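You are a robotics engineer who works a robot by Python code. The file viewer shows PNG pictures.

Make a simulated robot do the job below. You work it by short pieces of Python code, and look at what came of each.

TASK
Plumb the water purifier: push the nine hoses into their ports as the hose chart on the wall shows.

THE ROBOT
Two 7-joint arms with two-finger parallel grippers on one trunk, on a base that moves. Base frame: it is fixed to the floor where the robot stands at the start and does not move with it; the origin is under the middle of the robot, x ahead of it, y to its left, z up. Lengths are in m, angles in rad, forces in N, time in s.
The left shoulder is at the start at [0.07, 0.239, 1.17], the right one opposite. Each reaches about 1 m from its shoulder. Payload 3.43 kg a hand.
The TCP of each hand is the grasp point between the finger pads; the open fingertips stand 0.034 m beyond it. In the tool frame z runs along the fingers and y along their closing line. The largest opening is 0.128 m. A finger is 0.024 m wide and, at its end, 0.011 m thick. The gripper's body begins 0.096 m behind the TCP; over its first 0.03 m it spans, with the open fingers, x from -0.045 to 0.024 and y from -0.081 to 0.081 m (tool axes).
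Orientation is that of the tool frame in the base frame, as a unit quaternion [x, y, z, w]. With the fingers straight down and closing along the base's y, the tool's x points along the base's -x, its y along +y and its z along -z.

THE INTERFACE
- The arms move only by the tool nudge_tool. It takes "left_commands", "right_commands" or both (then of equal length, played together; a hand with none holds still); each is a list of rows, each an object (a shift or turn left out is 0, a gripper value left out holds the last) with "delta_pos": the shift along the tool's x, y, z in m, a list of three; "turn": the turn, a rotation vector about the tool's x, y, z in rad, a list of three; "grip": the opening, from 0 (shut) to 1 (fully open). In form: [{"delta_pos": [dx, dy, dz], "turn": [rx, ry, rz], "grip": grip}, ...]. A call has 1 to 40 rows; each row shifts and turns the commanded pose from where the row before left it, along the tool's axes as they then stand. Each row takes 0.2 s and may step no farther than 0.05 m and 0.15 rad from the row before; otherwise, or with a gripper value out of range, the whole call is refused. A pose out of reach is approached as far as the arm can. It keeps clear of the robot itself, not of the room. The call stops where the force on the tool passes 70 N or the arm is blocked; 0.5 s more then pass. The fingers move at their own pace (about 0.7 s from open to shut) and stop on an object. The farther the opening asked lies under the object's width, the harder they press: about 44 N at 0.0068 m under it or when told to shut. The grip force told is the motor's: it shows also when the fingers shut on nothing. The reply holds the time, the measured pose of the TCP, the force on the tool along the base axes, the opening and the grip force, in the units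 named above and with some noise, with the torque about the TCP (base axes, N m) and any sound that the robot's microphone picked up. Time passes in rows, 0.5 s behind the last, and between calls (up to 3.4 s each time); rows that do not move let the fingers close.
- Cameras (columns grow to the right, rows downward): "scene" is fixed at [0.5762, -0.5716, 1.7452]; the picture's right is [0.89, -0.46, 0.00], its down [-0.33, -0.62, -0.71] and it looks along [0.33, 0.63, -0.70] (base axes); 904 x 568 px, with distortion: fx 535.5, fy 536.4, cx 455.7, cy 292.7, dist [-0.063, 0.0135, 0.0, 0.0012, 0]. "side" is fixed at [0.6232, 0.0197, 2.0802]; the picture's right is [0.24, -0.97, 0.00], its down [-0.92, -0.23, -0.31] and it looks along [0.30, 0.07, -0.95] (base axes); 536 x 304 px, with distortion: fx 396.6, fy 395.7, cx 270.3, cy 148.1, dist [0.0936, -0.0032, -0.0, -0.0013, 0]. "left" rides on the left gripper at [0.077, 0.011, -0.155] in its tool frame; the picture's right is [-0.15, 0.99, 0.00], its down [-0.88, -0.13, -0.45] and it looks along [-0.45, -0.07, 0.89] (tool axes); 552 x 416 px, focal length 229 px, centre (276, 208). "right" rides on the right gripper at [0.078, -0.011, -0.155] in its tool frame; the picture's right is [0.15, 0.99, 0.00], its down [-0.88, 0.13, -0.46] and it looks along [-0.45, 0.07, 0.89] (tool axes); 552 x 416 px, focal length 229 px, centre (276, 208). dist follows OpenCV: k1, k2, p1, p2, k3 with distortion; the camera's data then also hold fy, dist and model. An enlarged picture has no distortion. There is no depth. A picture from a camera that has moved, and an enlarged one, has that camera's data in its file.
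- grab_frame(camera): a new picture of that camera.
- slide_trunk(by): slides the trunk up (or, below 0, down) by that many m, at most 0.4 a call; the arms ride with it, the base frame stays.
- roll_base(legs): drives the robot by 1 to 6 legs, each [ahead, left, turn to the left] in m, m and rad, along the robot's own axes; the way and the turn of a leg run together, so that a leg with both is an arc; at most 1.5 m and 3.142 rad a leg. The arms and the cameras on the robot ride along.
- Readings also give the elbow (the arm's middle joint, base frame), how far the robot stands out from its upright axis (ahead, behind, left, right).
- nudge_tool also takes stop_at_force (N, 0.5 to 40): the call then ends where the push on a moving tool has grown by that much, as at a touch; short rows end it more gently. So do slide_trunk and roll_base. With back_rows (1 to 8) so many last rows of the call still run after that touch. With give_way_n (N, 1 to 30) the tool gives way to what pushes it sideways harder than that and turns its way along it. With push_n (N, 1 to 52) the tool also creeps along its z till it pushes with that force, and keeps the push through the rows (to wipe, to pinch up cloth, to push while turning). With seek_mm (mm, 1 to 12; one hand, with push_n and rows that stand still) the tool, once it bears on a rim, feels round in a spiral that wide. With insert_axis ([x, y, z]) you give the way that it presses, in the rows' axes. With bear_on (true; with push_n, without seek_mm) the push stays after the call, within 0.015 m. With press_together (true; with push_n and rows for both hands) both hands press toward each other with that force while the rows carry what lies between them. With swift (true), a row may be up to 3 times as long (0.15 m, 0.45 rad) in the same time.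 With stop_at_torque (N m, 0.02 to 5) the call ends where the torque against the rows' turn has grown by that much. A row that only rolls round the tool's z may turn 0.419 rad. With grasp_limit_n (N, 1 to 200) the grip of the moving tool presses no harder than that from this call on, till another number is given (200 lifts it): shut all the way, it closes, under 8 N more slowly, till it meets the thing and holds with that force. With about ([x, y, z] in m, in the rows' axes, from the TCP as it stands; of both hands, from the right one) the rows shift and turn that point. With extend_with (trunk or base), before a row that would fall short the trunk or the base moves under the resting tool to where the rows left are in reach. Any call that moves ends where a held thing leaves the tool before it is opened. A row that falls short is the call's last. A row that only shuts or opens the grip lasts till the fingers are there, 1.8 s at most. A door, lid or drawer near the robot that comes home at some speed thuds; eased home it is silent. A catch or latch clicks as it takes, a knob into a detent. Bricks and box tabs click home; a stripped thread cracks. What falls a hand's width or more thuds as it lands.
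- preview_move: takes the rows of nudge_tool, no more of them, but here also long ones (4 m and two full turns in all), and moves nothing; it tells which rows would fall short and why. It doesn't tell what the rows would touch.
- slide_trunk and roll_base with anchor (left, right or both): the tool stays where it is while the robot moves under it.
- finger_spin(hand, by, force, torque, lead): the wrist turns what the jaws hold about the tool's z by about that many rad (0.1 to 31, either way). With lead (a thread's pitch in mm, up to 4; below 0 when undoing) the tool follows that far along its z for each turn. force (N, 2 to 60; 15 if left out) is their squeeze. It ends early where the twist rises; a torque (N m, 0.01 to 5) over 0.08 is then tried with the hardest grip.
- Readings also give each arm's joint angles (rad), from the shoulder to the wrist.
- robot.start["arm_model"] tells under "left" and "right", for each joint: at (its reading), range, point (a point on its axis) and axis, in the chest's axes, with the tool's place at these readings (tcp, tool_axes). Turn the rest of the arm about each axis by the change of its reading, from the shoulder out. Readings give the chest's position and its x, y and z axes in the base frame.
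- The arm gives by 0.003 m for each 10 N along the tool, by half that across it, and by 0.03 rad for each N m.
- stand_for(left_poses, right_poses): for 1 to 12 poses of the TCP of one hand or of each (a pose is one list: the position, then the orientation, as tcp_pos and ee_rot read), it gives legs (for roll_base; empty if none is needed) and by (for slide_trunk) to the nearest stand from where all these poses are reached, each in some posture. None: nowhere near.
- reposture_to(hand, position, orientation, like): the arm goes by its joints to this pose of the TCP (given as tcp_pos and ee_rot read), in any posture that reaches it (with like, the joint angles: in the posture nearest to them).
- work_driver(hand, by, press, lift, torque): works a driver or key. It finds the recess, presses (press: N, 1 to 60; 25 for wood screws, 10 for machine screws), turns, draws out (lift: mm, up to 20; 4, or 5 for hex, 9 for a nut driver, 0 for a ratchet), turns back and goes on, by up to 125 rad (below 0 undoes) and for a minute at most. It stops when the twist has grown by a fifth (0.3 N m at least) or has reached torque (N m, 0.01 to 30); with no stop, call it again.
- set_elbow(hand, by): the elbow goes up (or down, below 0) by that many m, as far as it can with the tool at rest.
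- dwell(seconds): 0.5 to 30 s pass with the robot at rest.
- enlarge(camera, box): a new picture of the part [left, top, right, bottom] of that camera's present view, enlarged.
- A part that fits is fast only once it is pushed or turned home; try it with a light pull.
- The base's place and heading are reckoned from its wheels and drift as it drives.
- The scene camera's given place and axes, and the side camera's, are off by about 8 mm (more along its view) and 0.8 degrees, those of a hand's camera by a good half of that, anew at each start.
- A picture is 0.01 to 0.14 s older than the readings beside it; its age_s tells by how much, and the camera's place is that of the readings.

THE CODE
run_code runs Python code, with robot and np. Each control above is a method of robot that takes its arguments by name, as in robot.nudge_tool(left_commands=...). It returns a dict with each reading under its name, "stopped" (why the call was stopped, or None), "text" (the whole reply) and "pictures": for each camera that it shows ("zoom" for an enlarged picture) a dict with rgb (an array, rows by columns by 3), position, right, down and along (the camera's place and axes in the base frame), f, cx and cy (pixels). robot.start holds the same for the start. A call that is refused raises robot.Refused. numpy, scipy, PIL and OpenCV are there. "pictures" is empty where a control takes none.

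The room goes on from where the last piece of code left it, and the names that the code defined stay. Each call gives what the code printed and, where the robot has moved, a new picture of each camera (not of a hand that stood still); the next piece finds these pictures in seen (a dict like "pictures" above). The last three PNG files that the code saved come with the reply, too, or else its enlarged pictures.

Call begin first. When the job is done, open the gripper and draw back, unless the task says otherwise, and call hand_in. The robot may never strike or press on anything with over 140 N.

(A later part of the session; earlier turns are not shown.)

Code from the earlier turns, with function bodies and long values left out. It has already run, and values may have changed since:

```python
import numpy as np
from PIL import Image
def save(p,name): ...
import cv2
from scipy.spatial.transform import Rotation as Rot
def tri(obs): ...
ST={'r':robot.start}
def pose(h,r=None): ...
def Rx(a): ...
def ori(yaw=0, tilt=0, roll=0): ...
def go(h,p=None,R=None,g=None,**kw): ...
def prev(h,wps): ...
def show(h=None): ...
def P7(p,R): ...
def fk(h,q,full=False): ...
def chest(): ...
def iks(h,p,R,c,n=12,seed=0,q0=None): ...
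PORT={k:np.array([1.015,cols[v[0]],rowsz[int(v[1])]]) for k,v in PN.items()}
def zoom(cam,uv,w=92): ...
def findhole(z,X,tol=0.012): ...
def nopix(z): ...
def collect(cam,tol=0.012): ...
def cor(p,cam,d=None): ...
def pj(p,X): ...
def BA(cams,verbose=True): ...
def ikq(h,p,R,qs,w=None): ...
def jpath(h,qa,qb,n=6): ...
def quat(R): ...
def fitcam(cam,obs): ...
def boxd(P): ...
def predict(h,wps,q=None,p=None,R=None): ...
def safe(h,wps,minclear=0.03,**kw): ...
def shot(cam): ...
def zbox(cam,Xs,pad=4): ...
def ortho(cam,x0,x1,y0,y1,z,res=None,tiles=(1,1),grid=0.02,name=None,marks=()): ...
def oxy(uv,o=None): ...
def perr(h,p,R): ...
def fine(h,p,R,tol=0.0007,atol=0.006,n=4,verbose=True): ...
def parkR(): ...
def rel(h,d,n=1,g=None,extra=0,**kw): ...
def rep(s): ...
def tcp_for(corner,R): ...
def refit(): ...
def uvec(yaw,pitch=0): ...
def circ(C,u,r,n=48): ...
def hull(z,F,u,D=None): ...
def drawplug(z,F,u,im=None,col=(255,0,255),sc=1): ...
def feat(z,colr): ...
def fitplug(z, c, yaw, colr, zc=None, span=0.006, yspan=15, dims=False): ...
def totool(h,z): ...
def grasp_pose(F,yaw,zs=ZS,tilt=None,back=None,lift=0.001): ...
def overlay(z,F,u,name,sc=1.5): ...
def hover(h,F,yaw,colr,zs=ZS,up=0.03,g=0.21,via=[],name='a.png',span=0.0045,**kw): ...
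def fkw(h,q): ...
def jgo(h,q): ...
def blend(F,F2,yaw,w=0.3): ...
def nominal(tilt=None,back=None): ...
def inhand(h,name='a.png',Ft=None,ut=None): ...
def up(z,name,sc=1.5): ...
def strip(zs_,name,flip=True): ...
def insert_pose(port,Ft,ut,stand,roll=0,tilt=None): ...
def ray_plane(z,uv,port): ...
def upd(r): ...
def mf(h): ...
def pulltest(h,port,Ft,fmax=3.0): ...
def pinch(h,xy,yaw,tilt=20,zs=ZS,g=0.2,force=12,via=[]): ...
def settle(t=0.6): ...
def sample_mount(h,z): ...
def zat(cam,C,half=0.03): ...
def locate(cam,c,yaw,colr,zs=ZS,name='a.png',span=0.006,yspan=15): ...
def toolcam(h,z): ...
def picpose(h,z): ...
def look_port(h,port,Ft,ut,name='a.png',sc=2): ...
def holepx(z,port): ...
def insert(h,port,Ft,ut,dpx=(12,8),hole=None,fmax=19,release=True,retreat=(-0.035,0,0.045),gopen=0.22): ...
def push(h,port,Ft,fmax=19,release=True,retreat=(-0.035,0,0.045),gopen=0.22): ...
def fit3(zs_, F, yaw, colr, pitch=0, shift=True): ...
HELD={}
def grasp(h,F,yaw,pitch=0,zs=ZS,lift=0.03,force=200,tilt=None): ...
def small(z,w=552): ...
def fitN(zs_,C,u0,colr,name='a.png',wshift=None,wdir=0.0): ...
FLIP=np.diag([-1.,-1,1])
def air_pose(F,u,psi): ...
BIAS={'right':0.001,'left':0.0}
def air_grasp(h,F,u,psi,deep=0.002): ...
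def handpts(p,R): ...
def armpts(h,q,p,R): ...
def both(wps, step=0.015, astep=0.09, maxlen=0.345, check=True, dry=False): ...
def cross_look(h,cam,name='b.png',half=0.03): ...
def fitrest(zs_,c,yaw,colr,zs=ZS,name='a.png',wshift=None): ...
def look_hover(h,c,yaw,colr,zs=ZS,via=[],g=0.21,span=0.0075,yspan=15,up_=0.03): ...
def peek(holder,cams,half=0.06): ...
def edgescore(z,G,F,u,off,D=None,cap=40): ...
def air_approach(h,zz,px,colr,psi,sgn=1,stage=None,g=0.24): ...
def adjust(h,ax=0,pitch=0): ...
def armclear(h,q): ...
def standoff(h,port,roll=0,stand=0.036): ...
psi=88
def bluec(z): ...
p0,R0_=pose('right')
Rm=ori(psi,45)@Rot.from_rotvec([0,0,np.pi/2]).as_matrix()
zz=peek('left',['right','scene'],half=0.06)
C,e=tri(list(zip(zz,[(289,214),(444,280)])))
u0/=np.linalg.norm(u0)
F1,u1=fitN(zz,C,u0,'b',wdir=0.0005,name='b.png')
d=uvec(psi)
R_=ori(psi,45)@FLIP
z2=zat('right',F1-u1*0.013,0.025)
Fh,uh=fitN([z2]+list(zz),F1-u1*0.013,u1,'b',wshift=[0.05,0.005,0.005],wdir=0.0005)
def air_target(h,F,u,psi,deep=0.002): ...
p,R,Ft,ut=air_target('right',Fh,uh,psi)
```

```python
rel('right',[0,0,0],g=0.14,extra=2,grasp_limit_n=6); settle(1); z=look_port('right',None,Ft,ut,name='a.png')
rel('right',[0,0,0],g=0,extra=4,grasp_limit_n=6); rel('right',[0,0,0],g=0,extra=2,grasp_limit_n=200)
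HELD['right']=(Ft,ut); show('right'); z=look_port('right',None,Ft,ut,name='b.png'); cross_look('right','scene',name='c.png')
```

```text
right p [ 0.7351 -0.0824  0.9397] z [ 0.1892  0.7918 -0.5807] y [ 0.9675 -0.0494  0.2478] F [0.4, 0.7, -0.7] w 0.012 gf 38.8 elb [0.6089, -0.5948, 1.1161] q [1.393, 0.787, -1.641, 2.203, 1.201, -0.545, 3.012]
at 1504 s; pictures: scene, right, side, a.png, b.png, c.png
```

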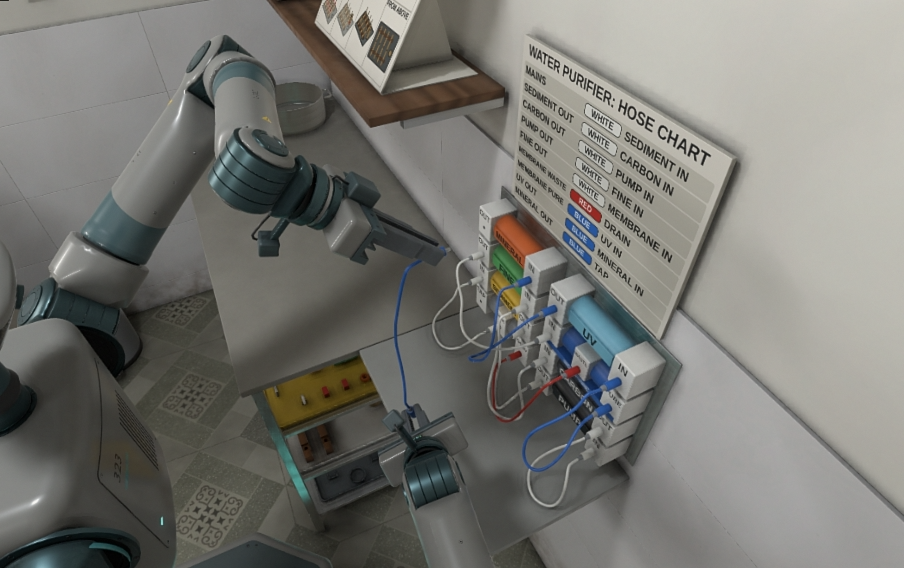

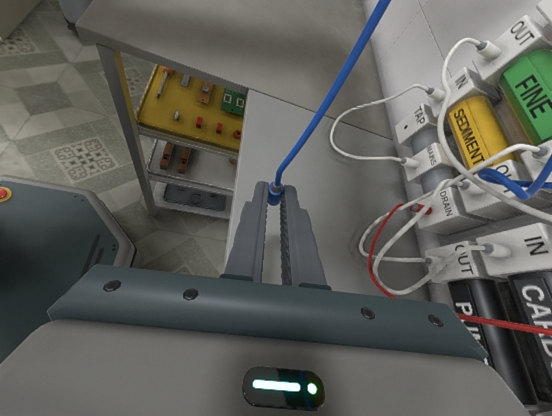

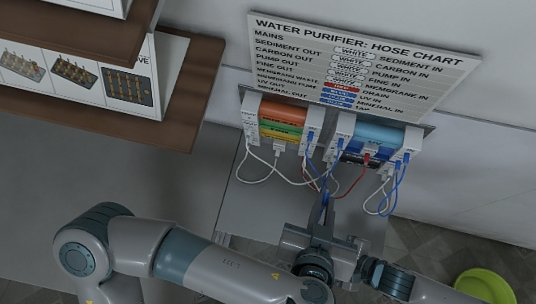

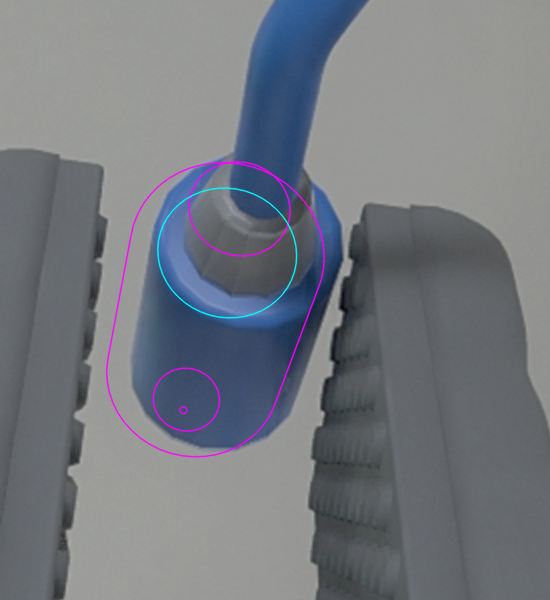

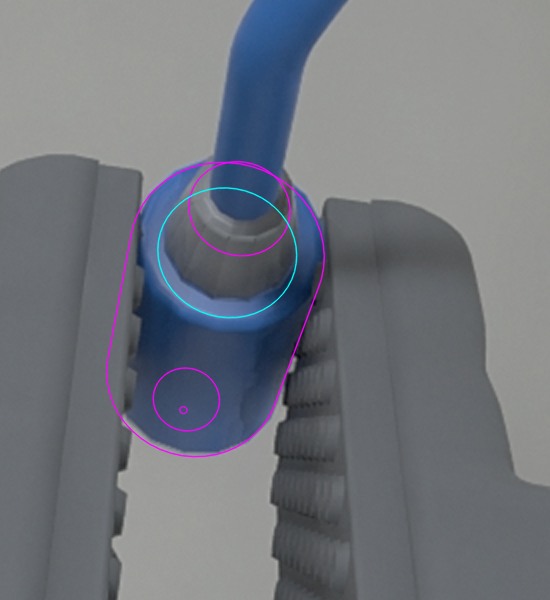

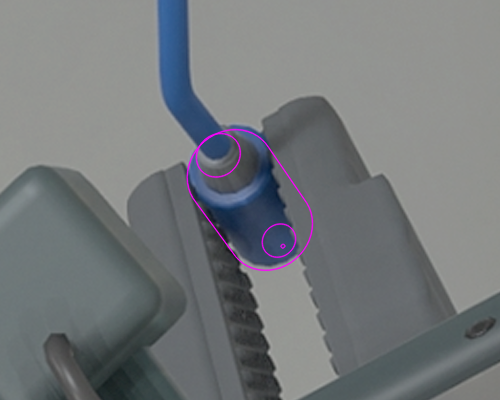

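```python
Rr=ori(psi,45)@FLIP
W1=[(([0.78,0.0,1.21],ori(0,48)),([0.745,-0.11,1.04],Rr)),(([0.80,0.12,1.13],ori(-5,45)),([0.785,-0.11,1.12],ori(0,45,10)))]
both(W1,maxlen=0.385)
both([(([0.81,0.27,1.04],ori(-5,45,-35)),([0.81,0.04,1.14],ori(0,45,20))),(([0.85,0.34,0.98],ori(-5,45,-55)),([0.87,0.14,1.13],ori(0,45,32)))],step=0.012); settle(); show('left'); show('right')
adjust('right',0,2.0)
pR=insert_pose('MIN_OUT',*HELD['right'],0.036,roll=32)
both([(([0.90,0.33,0.97],ori(-3,45,-58)),pR)],step=0.01)
z=standoff('right','MIN_OUT',32); cross_look('right','left'); show('right')
print(predict('right',[insert_pose('MIN_OUT',*HELD['right'],-0.003,roll=32)]))
```

```text
room (np.float64(0.094), 'upper', 'hand', 'left') arms apart 0.05 hose span 0.243 ik 0.0 rows 30
room (np.float64(0.08), 'bracket', 'hand', 'right') arms apart 0.108 hose span 0.227 ik 0.0 rows 25
left p [0.8495 0.3385 0.9804] z [ 0.653  -0.6397 -0.4054] y [ 0.0532  0.5727 -0.818 ] F [-0.9, -0.2, -0.5] w 0.0122 gf 43.9 elb [0.3753, 0.5841, 1.1503] q [1.311, 1.436, -1.527, 1.822, 2.457, -0.422, 0.012]
right p [0.8727 0.1398 1.1312] z [ 0.7086  0.3784 -0.5956] y [-0.0034  0.8459  0.5334] F [-1.0, 1.0, 0.3] w 0.012 gf 39.5 elb [0.6925, -0.287, 1.3001] q [1.888, 0.014, -1.653, 1.698, 0.948, -1.178, 2.142]
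room (np.float64(0.058), 'bracket', 'hand', 'right') arms apart 0.161 hose span 0.205 ik 0.0 rows 7
hole model px [138. 517.]
right p [0.9328 0.1604 1.1105] z [ 0.685   0.3837 -0.6193] y [0.0018 0.8491 0.5282] F [-0.3, -0.7, -0.5] w 0.012 gf 39.4 elb [0.6993, -0.264, 1.2772] q [1.822, -0.038, -1.669, 1.456, 0.995, -1.052, 1.963]
(array([ 1.7913, -0.0617, -1.6671,  1.2927,  1.0474, -0.9719,  1.8225]), (np.float64(0.058), 'bracket', 'hand'), np.float64(0.0))
at 1522 s; pictures: scene, right, left, side, a.png, b.png
```

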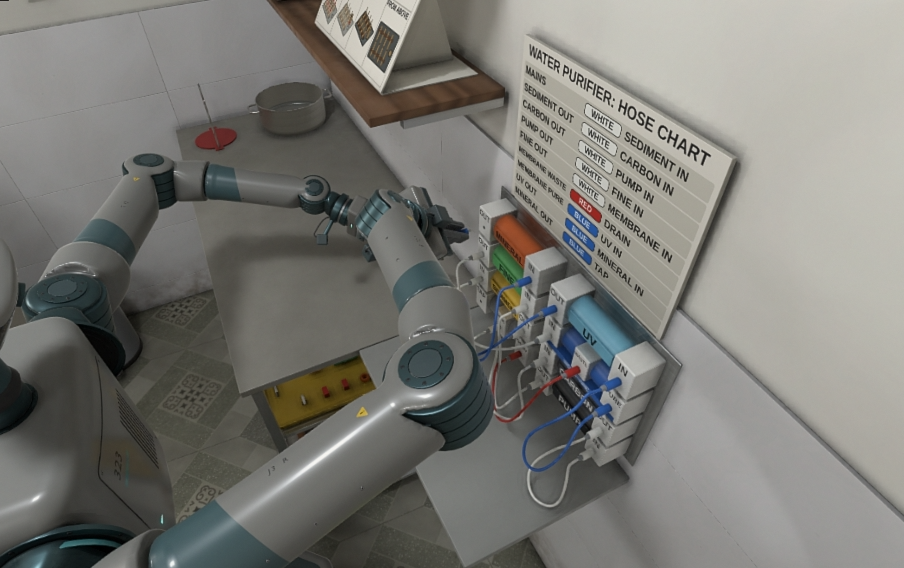

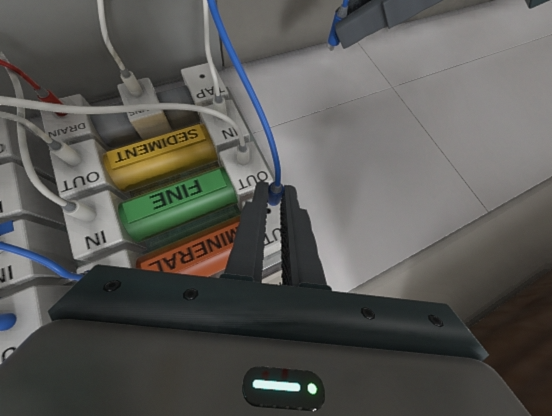

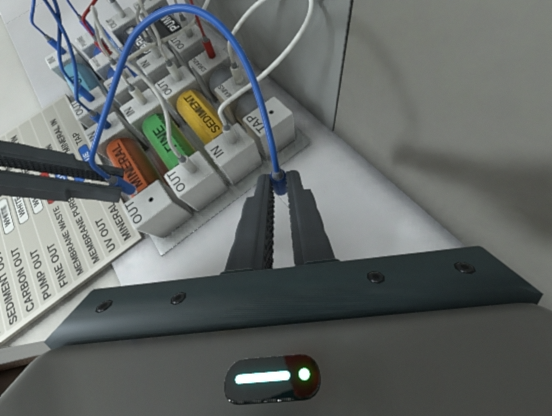

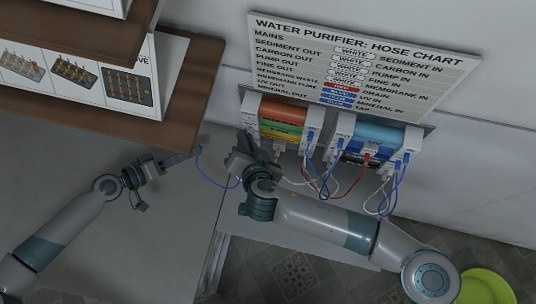

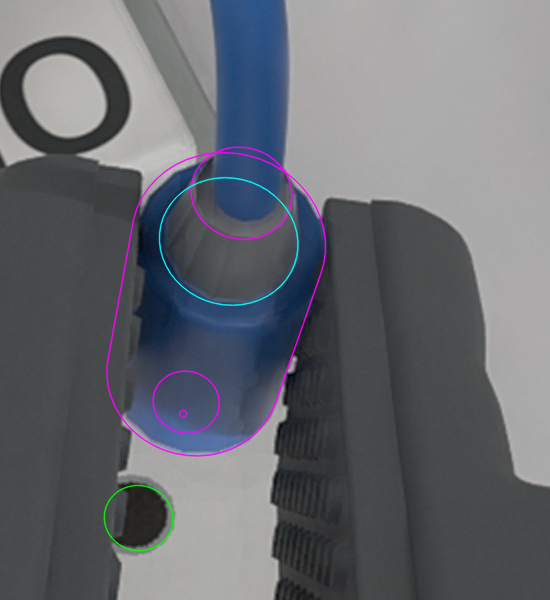

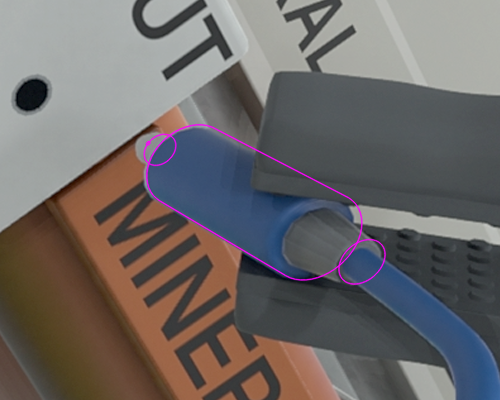

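```python
Ft,ut=HELD['right']; insert('right','MIN_OUT',Ft,ut,dpx=(1,-3),hole=(136,517),retreat=(-0.04,-0.035,0.03)); show('right')
```

```text
lat mm [ 0.  -1.8 -0.6] gap 37.0
HEARD: snap
13.2:(0,-0,-0) 11.7:(0,-0,0) 11.3:(-0,0,-1) 9.1:(-0,-0,-0) 8.6:(-1,-1,-1) 6.7:(-3,-2,-2) 6.6:(-4,-2,-1) 6.4:(-5,-2,-1) 4.4:(-6,-2,-1) 4.0:(-7,-2,-2) 4.3:(-9,-2,0) 3.8:(-11,-2,0) 3.7:(-11,-2,0) 0.7:(-11,-1,0) 0.2:(-9,0,-0) 0.1:(-10,0,-1) 0.0:(-11,-0,-2) -0.1:(-13,-1,-0) -0.0:(-17,-3,-1) -0.1:(-19,-3,-0)
pull (gap mm,N) [(-0.1, -16.0), (-0.2, -11.9), (-0.2, -7.6), (-0.0, -6.3), (-0.1, -3.2), (-0.1, -1.5), (-0.1, 0.3), (-0.1, 0.5), (-0.1, 1.6), (-0.2, 3.6)]
DONE ['PUMP_IN', 'CARB_OUT', 'PURE', 'UV_IN', 'PUMP_OUT', 'FINE_IN', 'CARB_IN', 'SED_OUT', 'DRAIN', 'WASTE', 'MAINS', 'SED_IN', 'MEM_IN', 'FINE_OUT', 'UV_OUT', 'MIN_IN', 'MIN_OUT']
right p [0.931  0.1233 1.1389] z [ 0.6846  0.3845 -0.6192] y [0.     0.8495 0.5276] F [1.5, -0.3, -0.4] w 0.0279 gf 0.0 elb [0.7009, -0.3043, 1.294] q [1.861, 0.051, -1.641, 1.539, 1.037, -1.07, 1.936]
at 1551 s; pictures: scene, right, side
```

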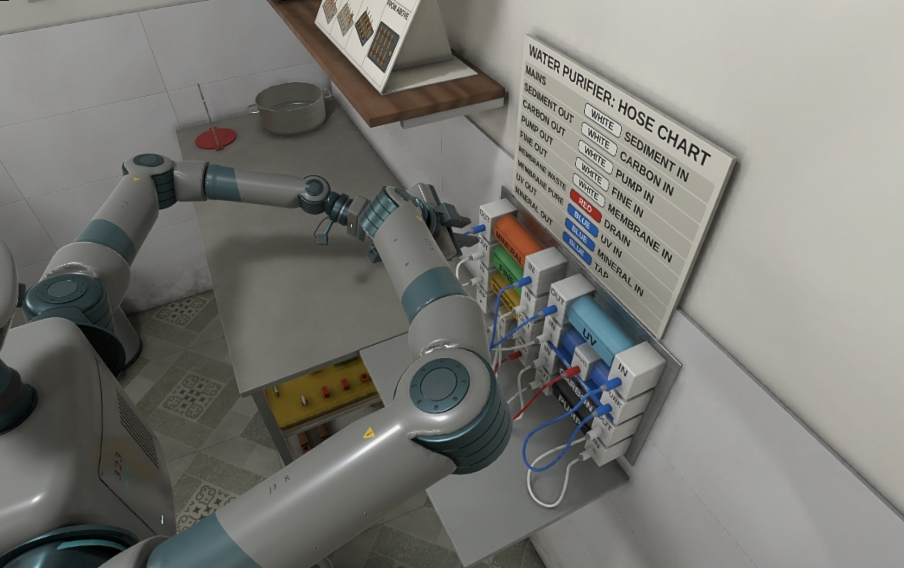

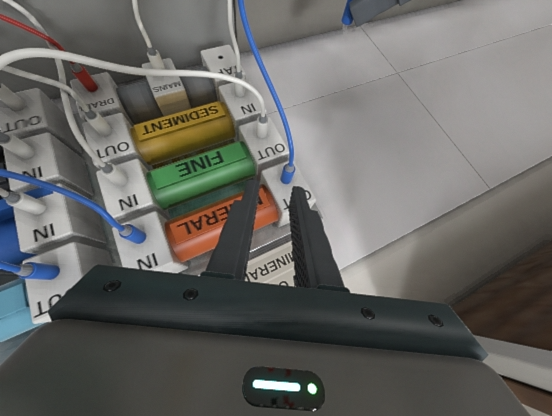

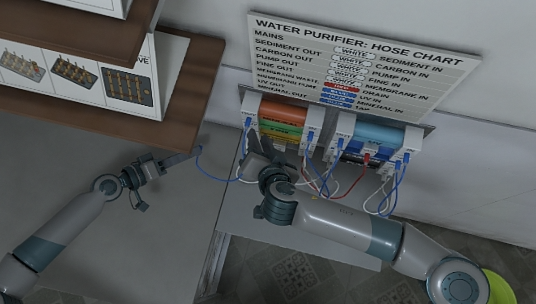

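```python
Ft,ut=HELD['left']; pL=insert_pose('TAP',Ft,ut,0.036,roll=-65)
both([(None,([0.87,0.04,1.17],ori(10,42,20))),((pL[0]+[-0.005,0.07,0.015],pL[1]),([0.83,0.0,1.17],ori(25,35,10)))],maxlen=9,step=0.012)
both([((pL[0]+[0,0.02,0.0],pL[1]),None),(pL,None)],maxlen=9,step=0.007)
z=standoff('left','TAP',-65); cross_look('left','right'); show('left')
print(prev('left',[insert_pose('TAP',Ft,ut,-0.004,roll=-65)]))
```

```text
room (np.float64(0.092), 'bracket', 'hand', 'right') arms apart 0.234 hose span 0.362 ik 0.0 rows 18
room (np.float64(0.085), 'table', 'wrist', 'left') arms apart 0.255 hose span 0.353 ik 0.0 rows 11
hole model px [327. 399.]
left p [0.9343 0.195  0.8881] z [ 0.7106 -0.6364 -0.3001] y [-0.0033  0.4235 -0.9059] F [-1.0, 0.2, -0.3] w 0.0122 gf 43.7 elb [0.4979, 0.5234, 1.062] q [1.089, 1.073, -1.475, 1.738, 2.346, -0.037, 0.176]
every row is in reach
at 1559 s; pictures: scene, right, left, side, a.png, b.png
```

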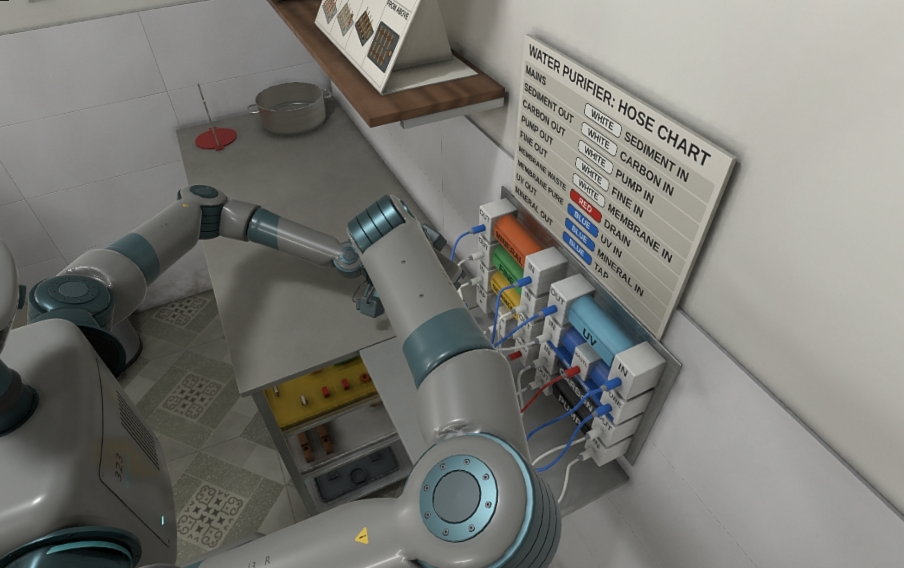

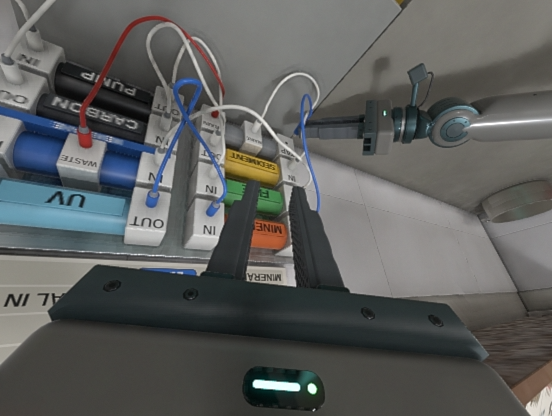

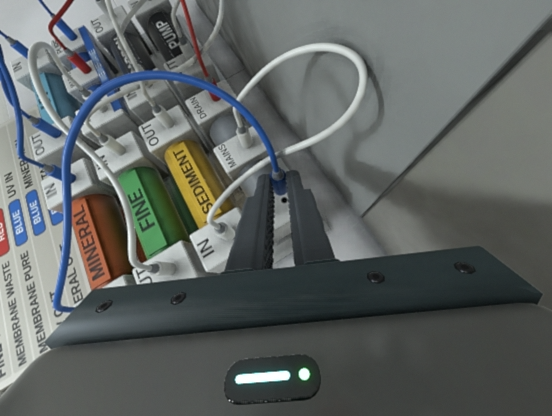

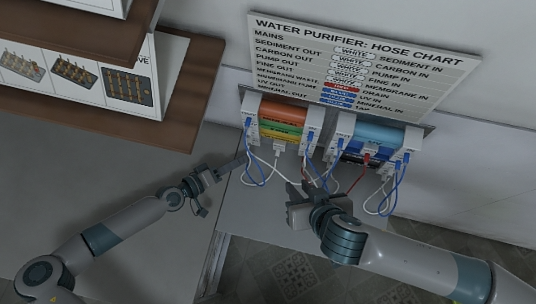

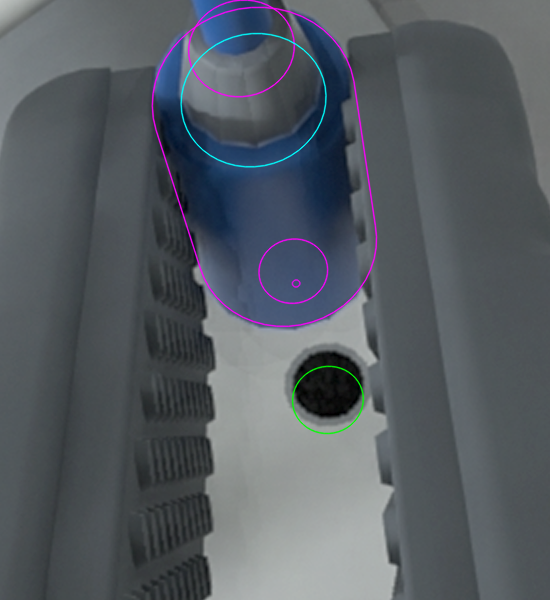

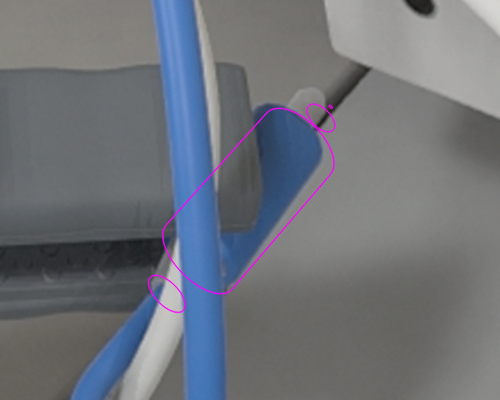

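```python
adjust('left',0,2.8)
z=standoff('left','TAP',-65); cross_look('left','right'); show('left')
```

```text
hole model px [344. 398.]
left p [0.935  0.1975 0.8912] z [ 0.6742 -0.6724 -0.3055] y [ 0.0033  0.4163 -0.9092] F [0.1, 0.0, -0.4] w 0.0122 gf 44.1 elb [0.4898, 0.5248, 1.052] q [1.021, 1.065, -1.36, 1.695, 2.354, -0.157, 0.145]
at 1561 s; pictures: scene, left, side, a.png, b.png
```

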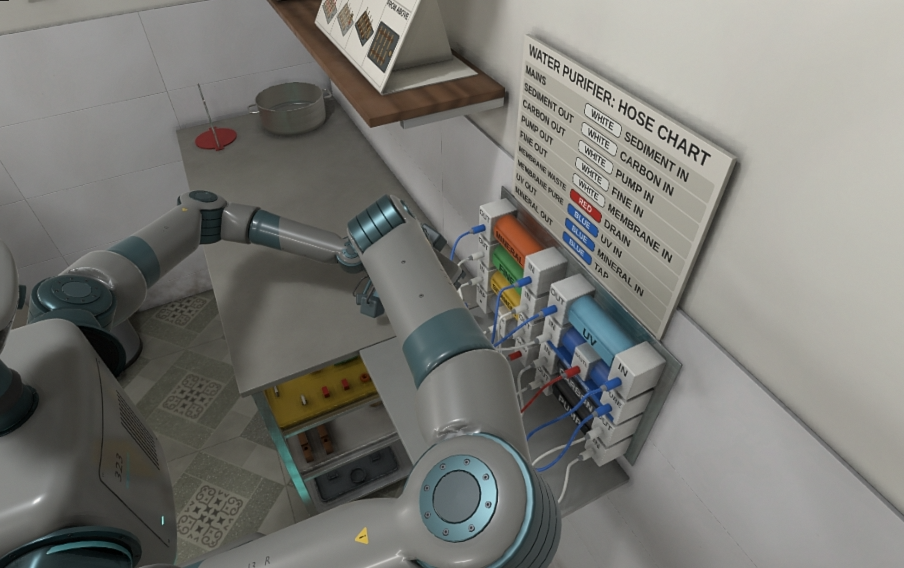

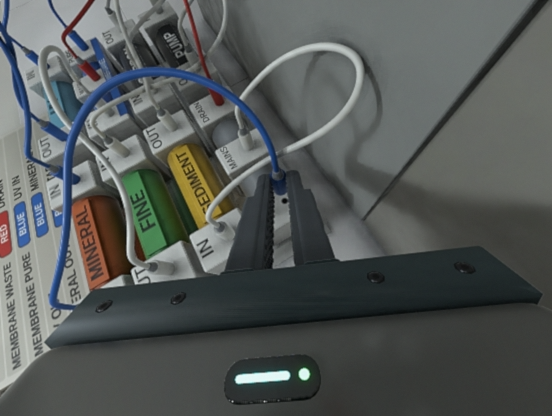

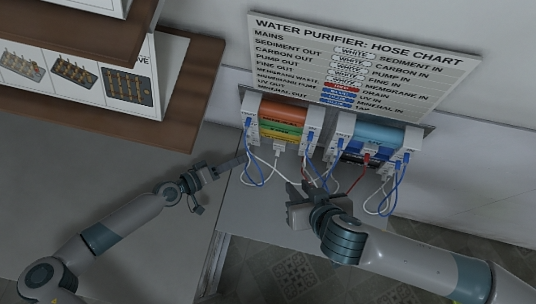

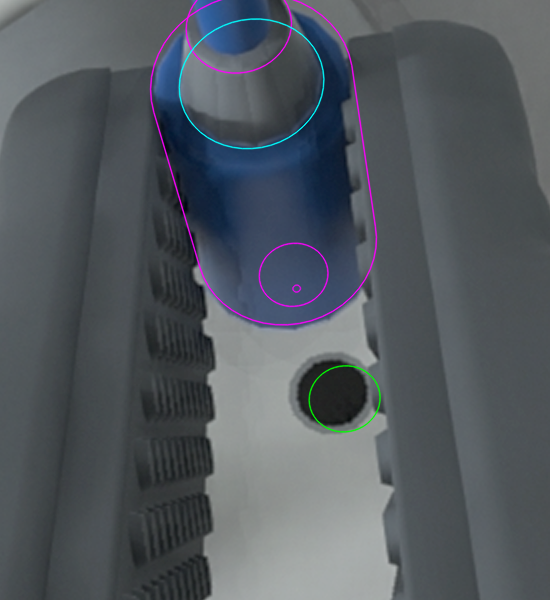

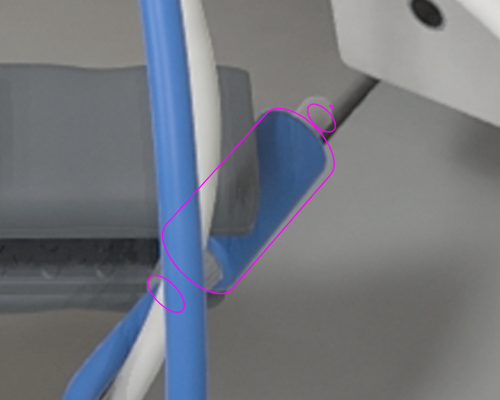

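```python
Ft,ut=HELD['left']; insert('left','TAP',Ft,ut,dpx=(0,3),retreat=(-0.03,0.05,0.02)); show('left')
```

```text
hole px [330. 392.] score 0.91
lat mm [ 0.  -1.5 -1.4] gap 36.2
HEARD: snap
13.8:(-0,0,-0) 12.0:(0,0,-0) 9.8:(-0,1,-1) 9.4:(-2,1,-1) 8.5:(-3,1,-0) 7.2:(-4,0,-0) 7.1:(-5,1,-1) 7.0:(-5,1,-0) 6.1:(-7,0,-0) 5.4:(-10,1,-0) 4.2:(-11,1,1) 4.1:(-12,2,1) 1.7:(-9,1,0) 1.7:(-9,-0,-1) 1.7:(-11,-0,-1) 1.6:(-13,-0,-1) 1.5:(-17,0,1) 1.5:(-19,1,1) 1.5:(-22,1,1)
pull (gap mm,N) [(1.6, -19.4), (1.5, -14.7), (1.6, -10.8), (1.6, -6.9), (1.6, -5.5), (1.6, -0.0), (1.7, 1.9), (1.7, 3.3)]
DONE ['PUMP_IN', 'CARB_OUT', 'PURE', 'UV_IN', 'PUMP_OUT', 'FINE_IN', 'CARB_IN', 'SED_OUT', 'DRAIN', 'WASTE', 'MAINS', 'SED_IN', 'MEM_IN', 'FINE_OUT', 'UV_OUT', 'MIN_IN', 'MIN_OUT', 'TAP']
left p [0.9417 0.246  0.9083] z [ 0.6761 -0.6707 -0.3049] y [ 0.0027  0.4161 -0.9093] F [0.8, -0.5, -0.6] w 0.0277 gf 0.1 elb [0.4757, 0.5339, 1.0582] q [0.976, 1.11, -1.243, 1.63, 2.433, -0.29, 0.066]
at 1588 s; pictures: scene, left, side
```

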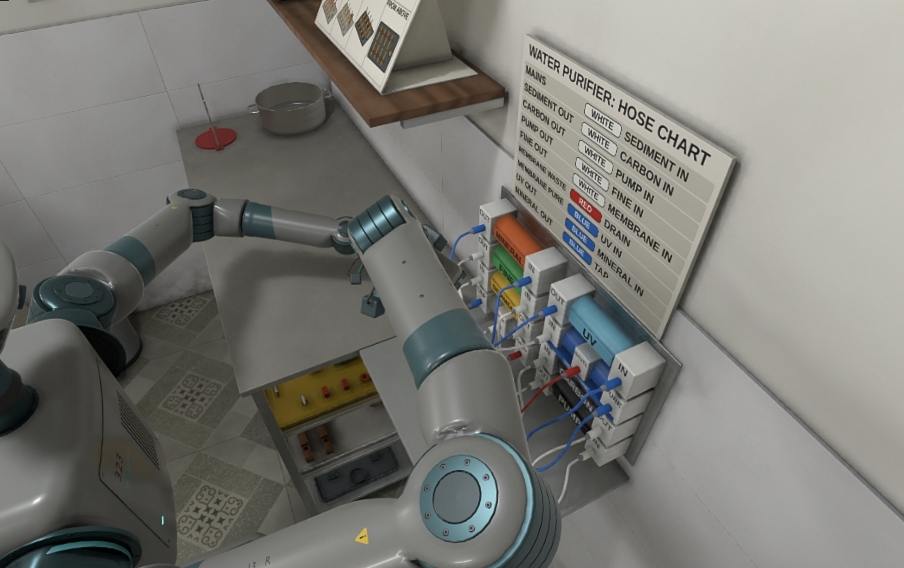

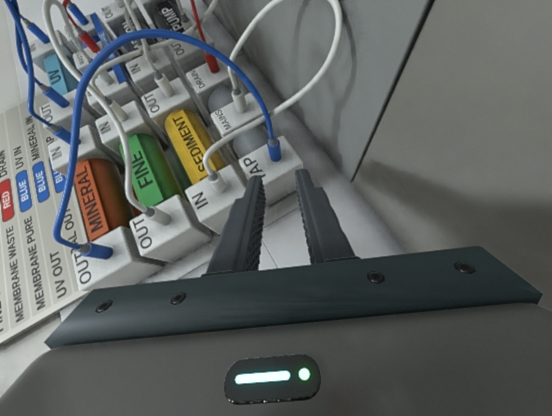

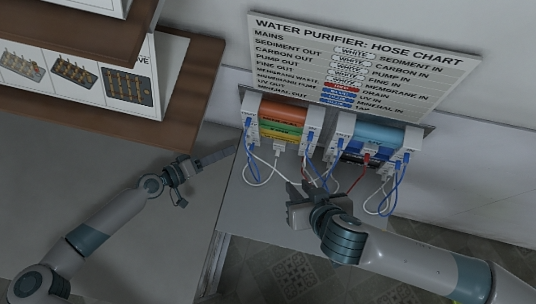

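```python
pl,Rl=pose('left')
both([(([0.90,0.33,0.96],Rl),([0.79,-0.10,1.18],ori(25,40,10))),(([0.86,0.38,1.02],ori(-25,45,-30)),([0.79,-0.30,1.16],ori(50,50))),(([0.85,0.38,1.03],ori(-40,55,-15)),([0.82,-0.42,1.08],ori(60,62)))],maxlen=9,step=0.02)
upd(robot.nudge_tool(left_commands=[{'grip':1.0},{}],right_commands=[{'grip':1.0},{}])); settle(2)
def montage(cam,names,name,half=0.032):
    tiles=[]
    for n in names:
        C=PORT[n]-[0.012,0,0]; z=zat(cam,C,half); c=pj(z,C)[0][0]; s=z['f']/((C-z['position'])@z['along']); k=100/(s*half)
        M=np.array([[k,0,100-c[0]*k],[0,k,100-c[1]*k]]); im=cv2.warpAffine(np.asarray(z['rgb']).astype(np.uint8),M,(200,200),flags=cv2.INTER_AREA)
        if z['down'][2]>0: im=np.ascontiguousarray(im[::-1,::-1])
        im=np.clip((im/255.)**0.8*255,0,255).astype(np.uint8); cv2.putText(im,n,(3,14),0,0.5,(255,255,0),1); tiles.append(im)
    while len(tiles)%6: tiles.append(np.zeros((200,200,3),np.uint8))
    Image.fromarray(np.vstack([np.hstack(tiles[i:i+6]) for i in range(0,len(tiles),6)])).save(name)
names=list(PORT)
montage('left',names,'a.png'); montage('right',names,'b.png'); montage('scene',names,'c.png')
```

```text
room (np.float64(0.099), 'upper', 'hand', 'left') arms apart 0.365 hose span 0.784 ik 0.0 rows 25
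at 1597 s; pictures: scene, right, left, side, a.png, b.png, c.png
```

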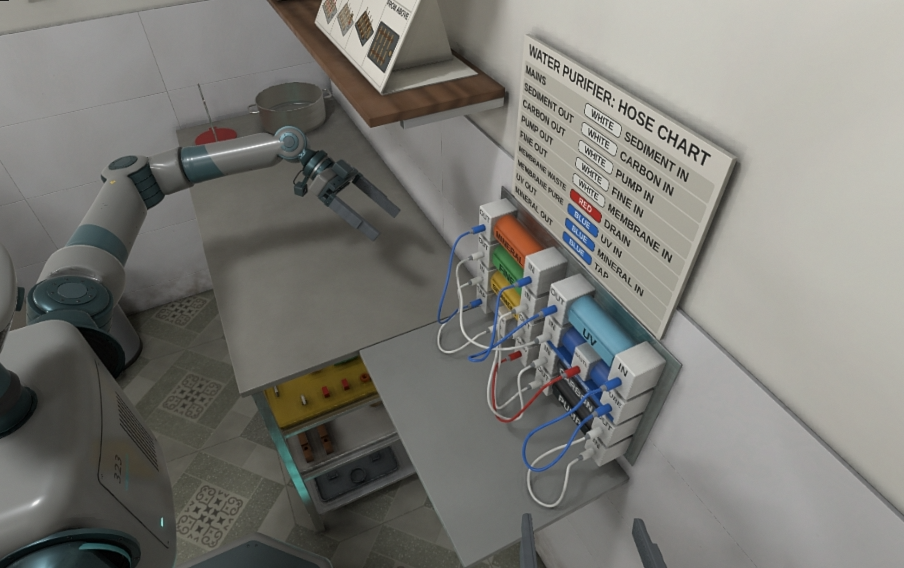

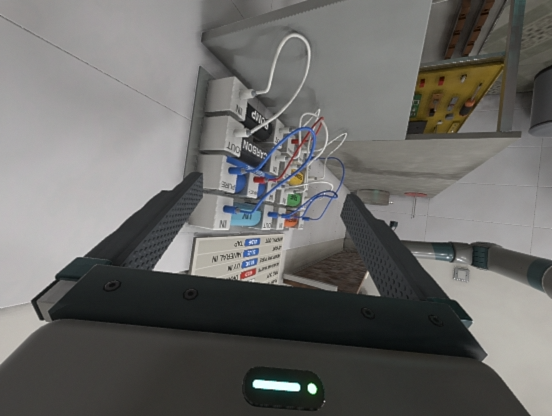

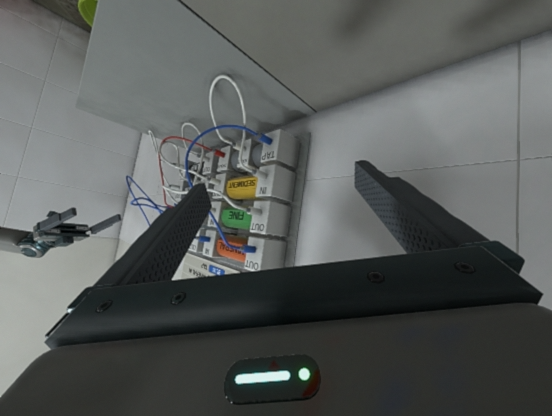

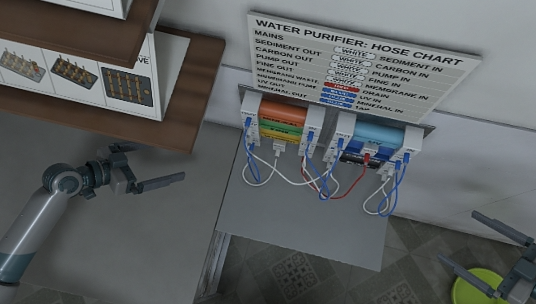

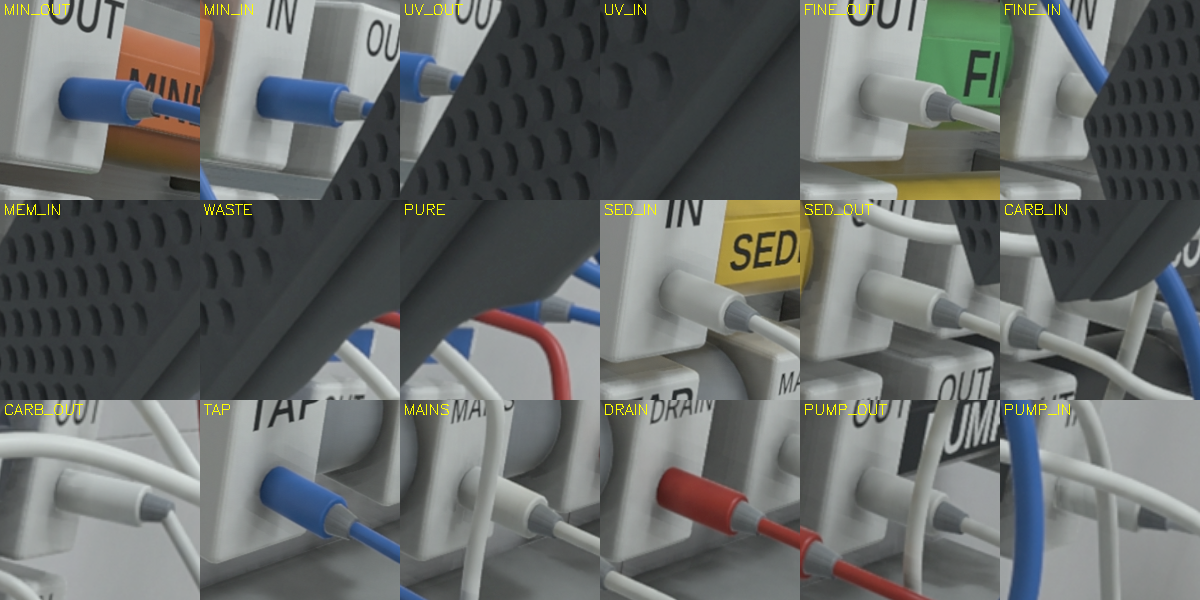

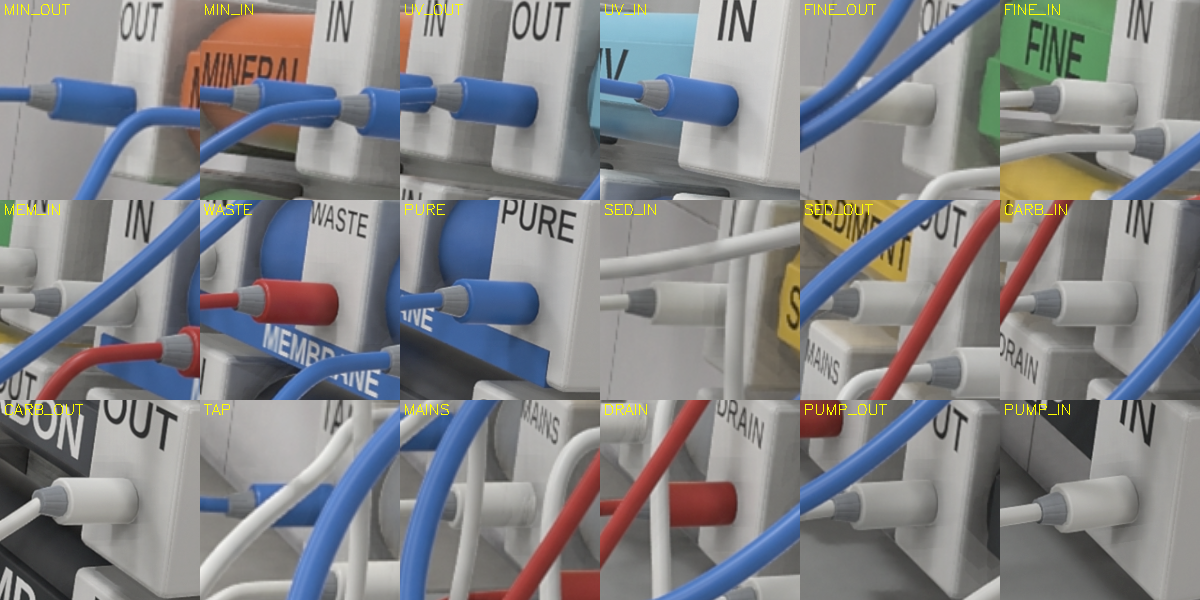

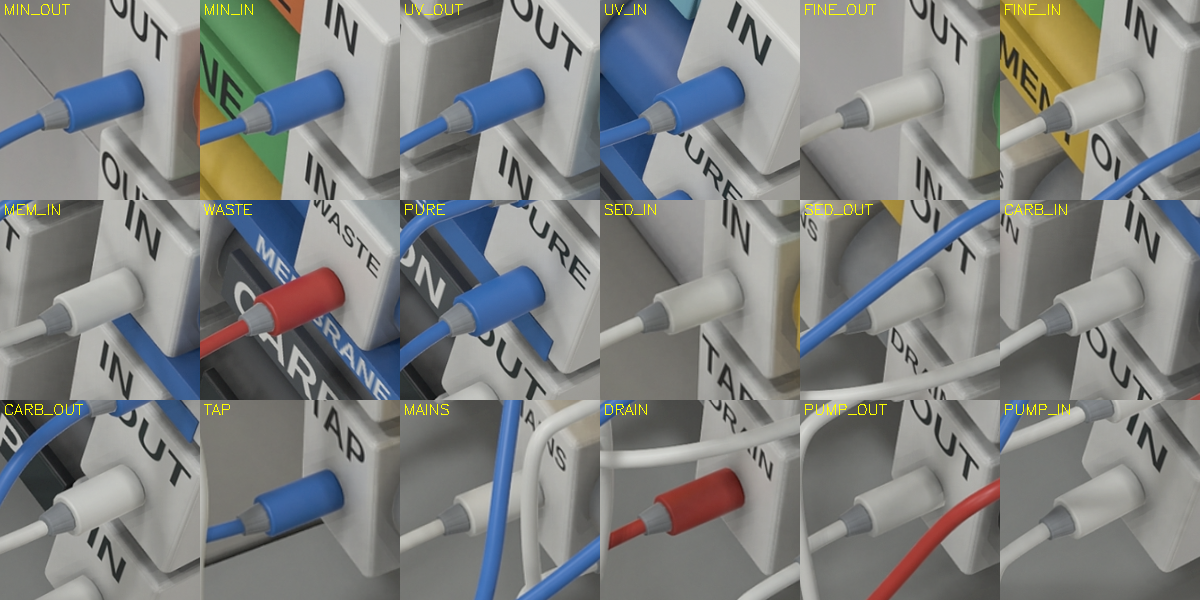

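```python
both([(([0.73,0.46,1.08],ori(-35,45,-10)),([0.72,-0.50,1.10],ori(55,55)))],maxlen=9,step=0.02); settle(3); show('left'); show('right')
save(robot.enlarge(camera='side',box=[235,5,495,152])['pictures']['zoom'],'a.png')
save(robot.enlarge(camera='scene',box=[330,190,790,520])['pictures']['zoom'],'b.png')
montage('scene',names,'c.png'); print(ST.get('heard'))
```

```text
room (np.float64(0.113), 'upper', 'hand', 'left') arms apart 0.812 hose span 0.949 ik 0.0 rows 8
left p [0.7275 0.4592 1.078 ] z [ 0.514  -0.5085 -0.6908] y [ 0.5661  0.8061 -0.1722] F [0.9, -0.5, 0.3] w 0.1278 gf 0.0 elb [0.2693, 0.5933, 1.203] q [1.101, 1.703, -0.967, 1.815, 2.183, -1.056, -0.513]
right p [ 0.7198 -0.4996  1.0998] z [ 0.4699  0.6703 -0.5744] y [-0.8186  0.5744  0.0007] F [0.3, -0.5, 0.4] w 0.128 gf 0.1 elb [0.2863, -0.7424, 1.176] q [1.581, 1.653, -1.389, 2.004, 2.248, -0.969, -0.744]
[(354.8, 'snap'), (478.1, 'snap'), (517.1, 'snap'), (604.7, 'snap'), (641.3, 'snap'), (746.9, 'snap'), (785.3, 'snap'), (893.6, 'snap'), (934.9, 'snap'), (1031.8, 'snap'), (1069.8, 'snap'), (1168.0, 'snap'), (1204.6, 'snap'), (1303.2, 'snap'), (1341.0, 'snap'), (1534.5, 'snap'), (1572.7, 'snap')]
at 1602 s; pictures: scene, right, left, side, a.png, b.png, c.png
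```

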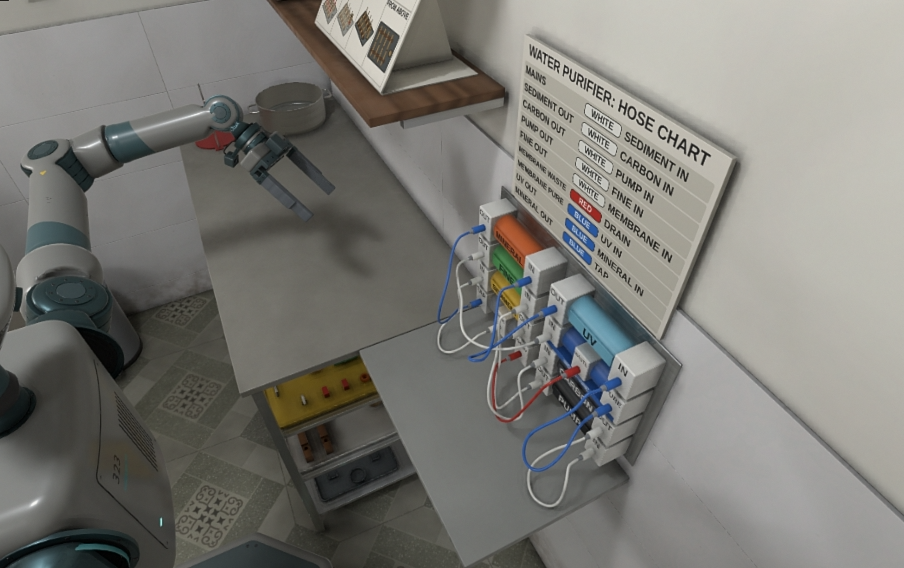

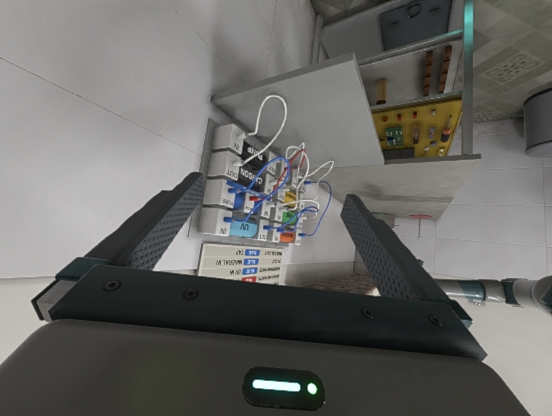

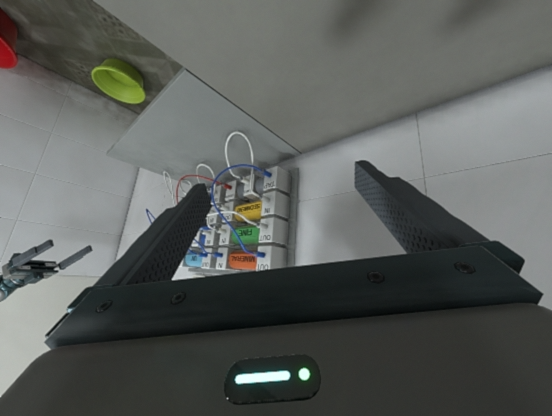

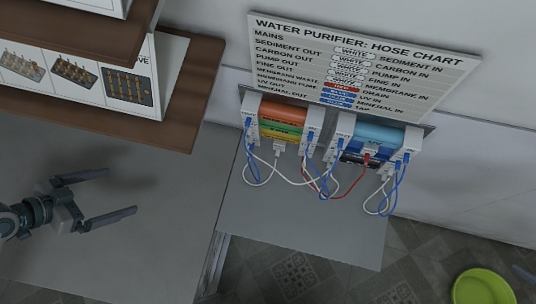

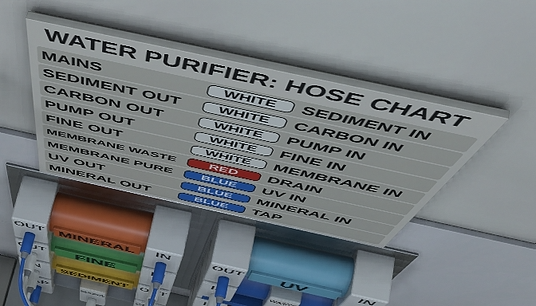

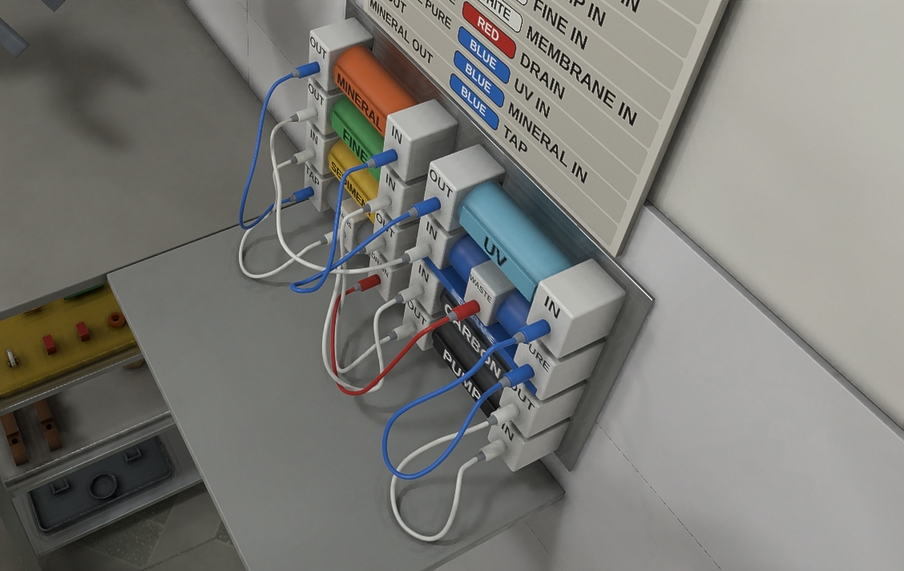

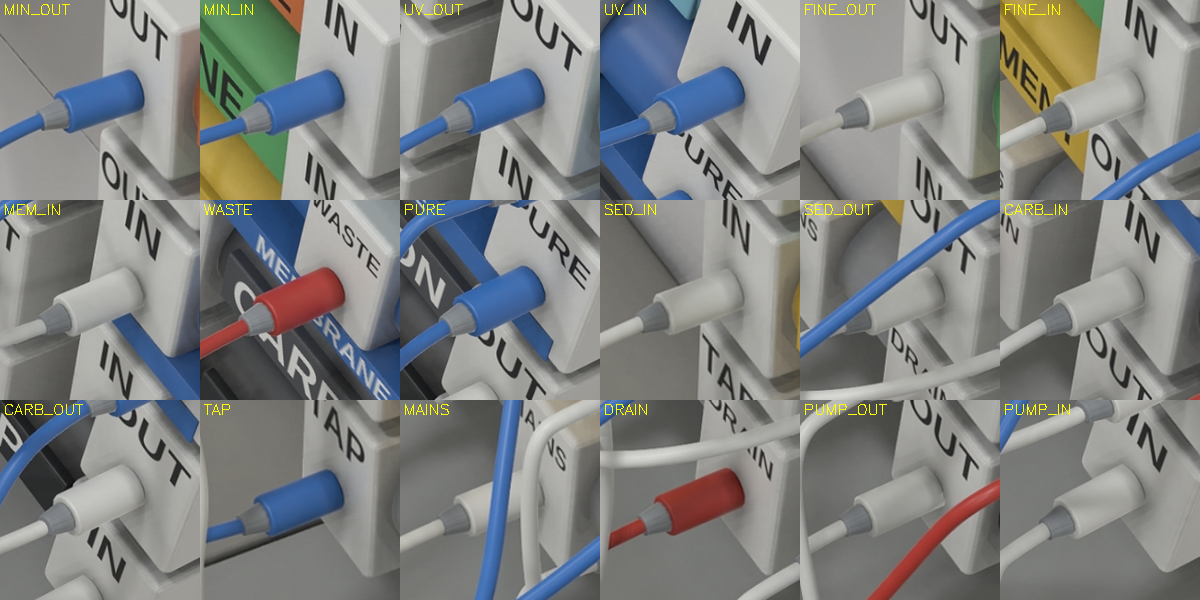

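Request:
hand_in()

```text
Handed in.
```

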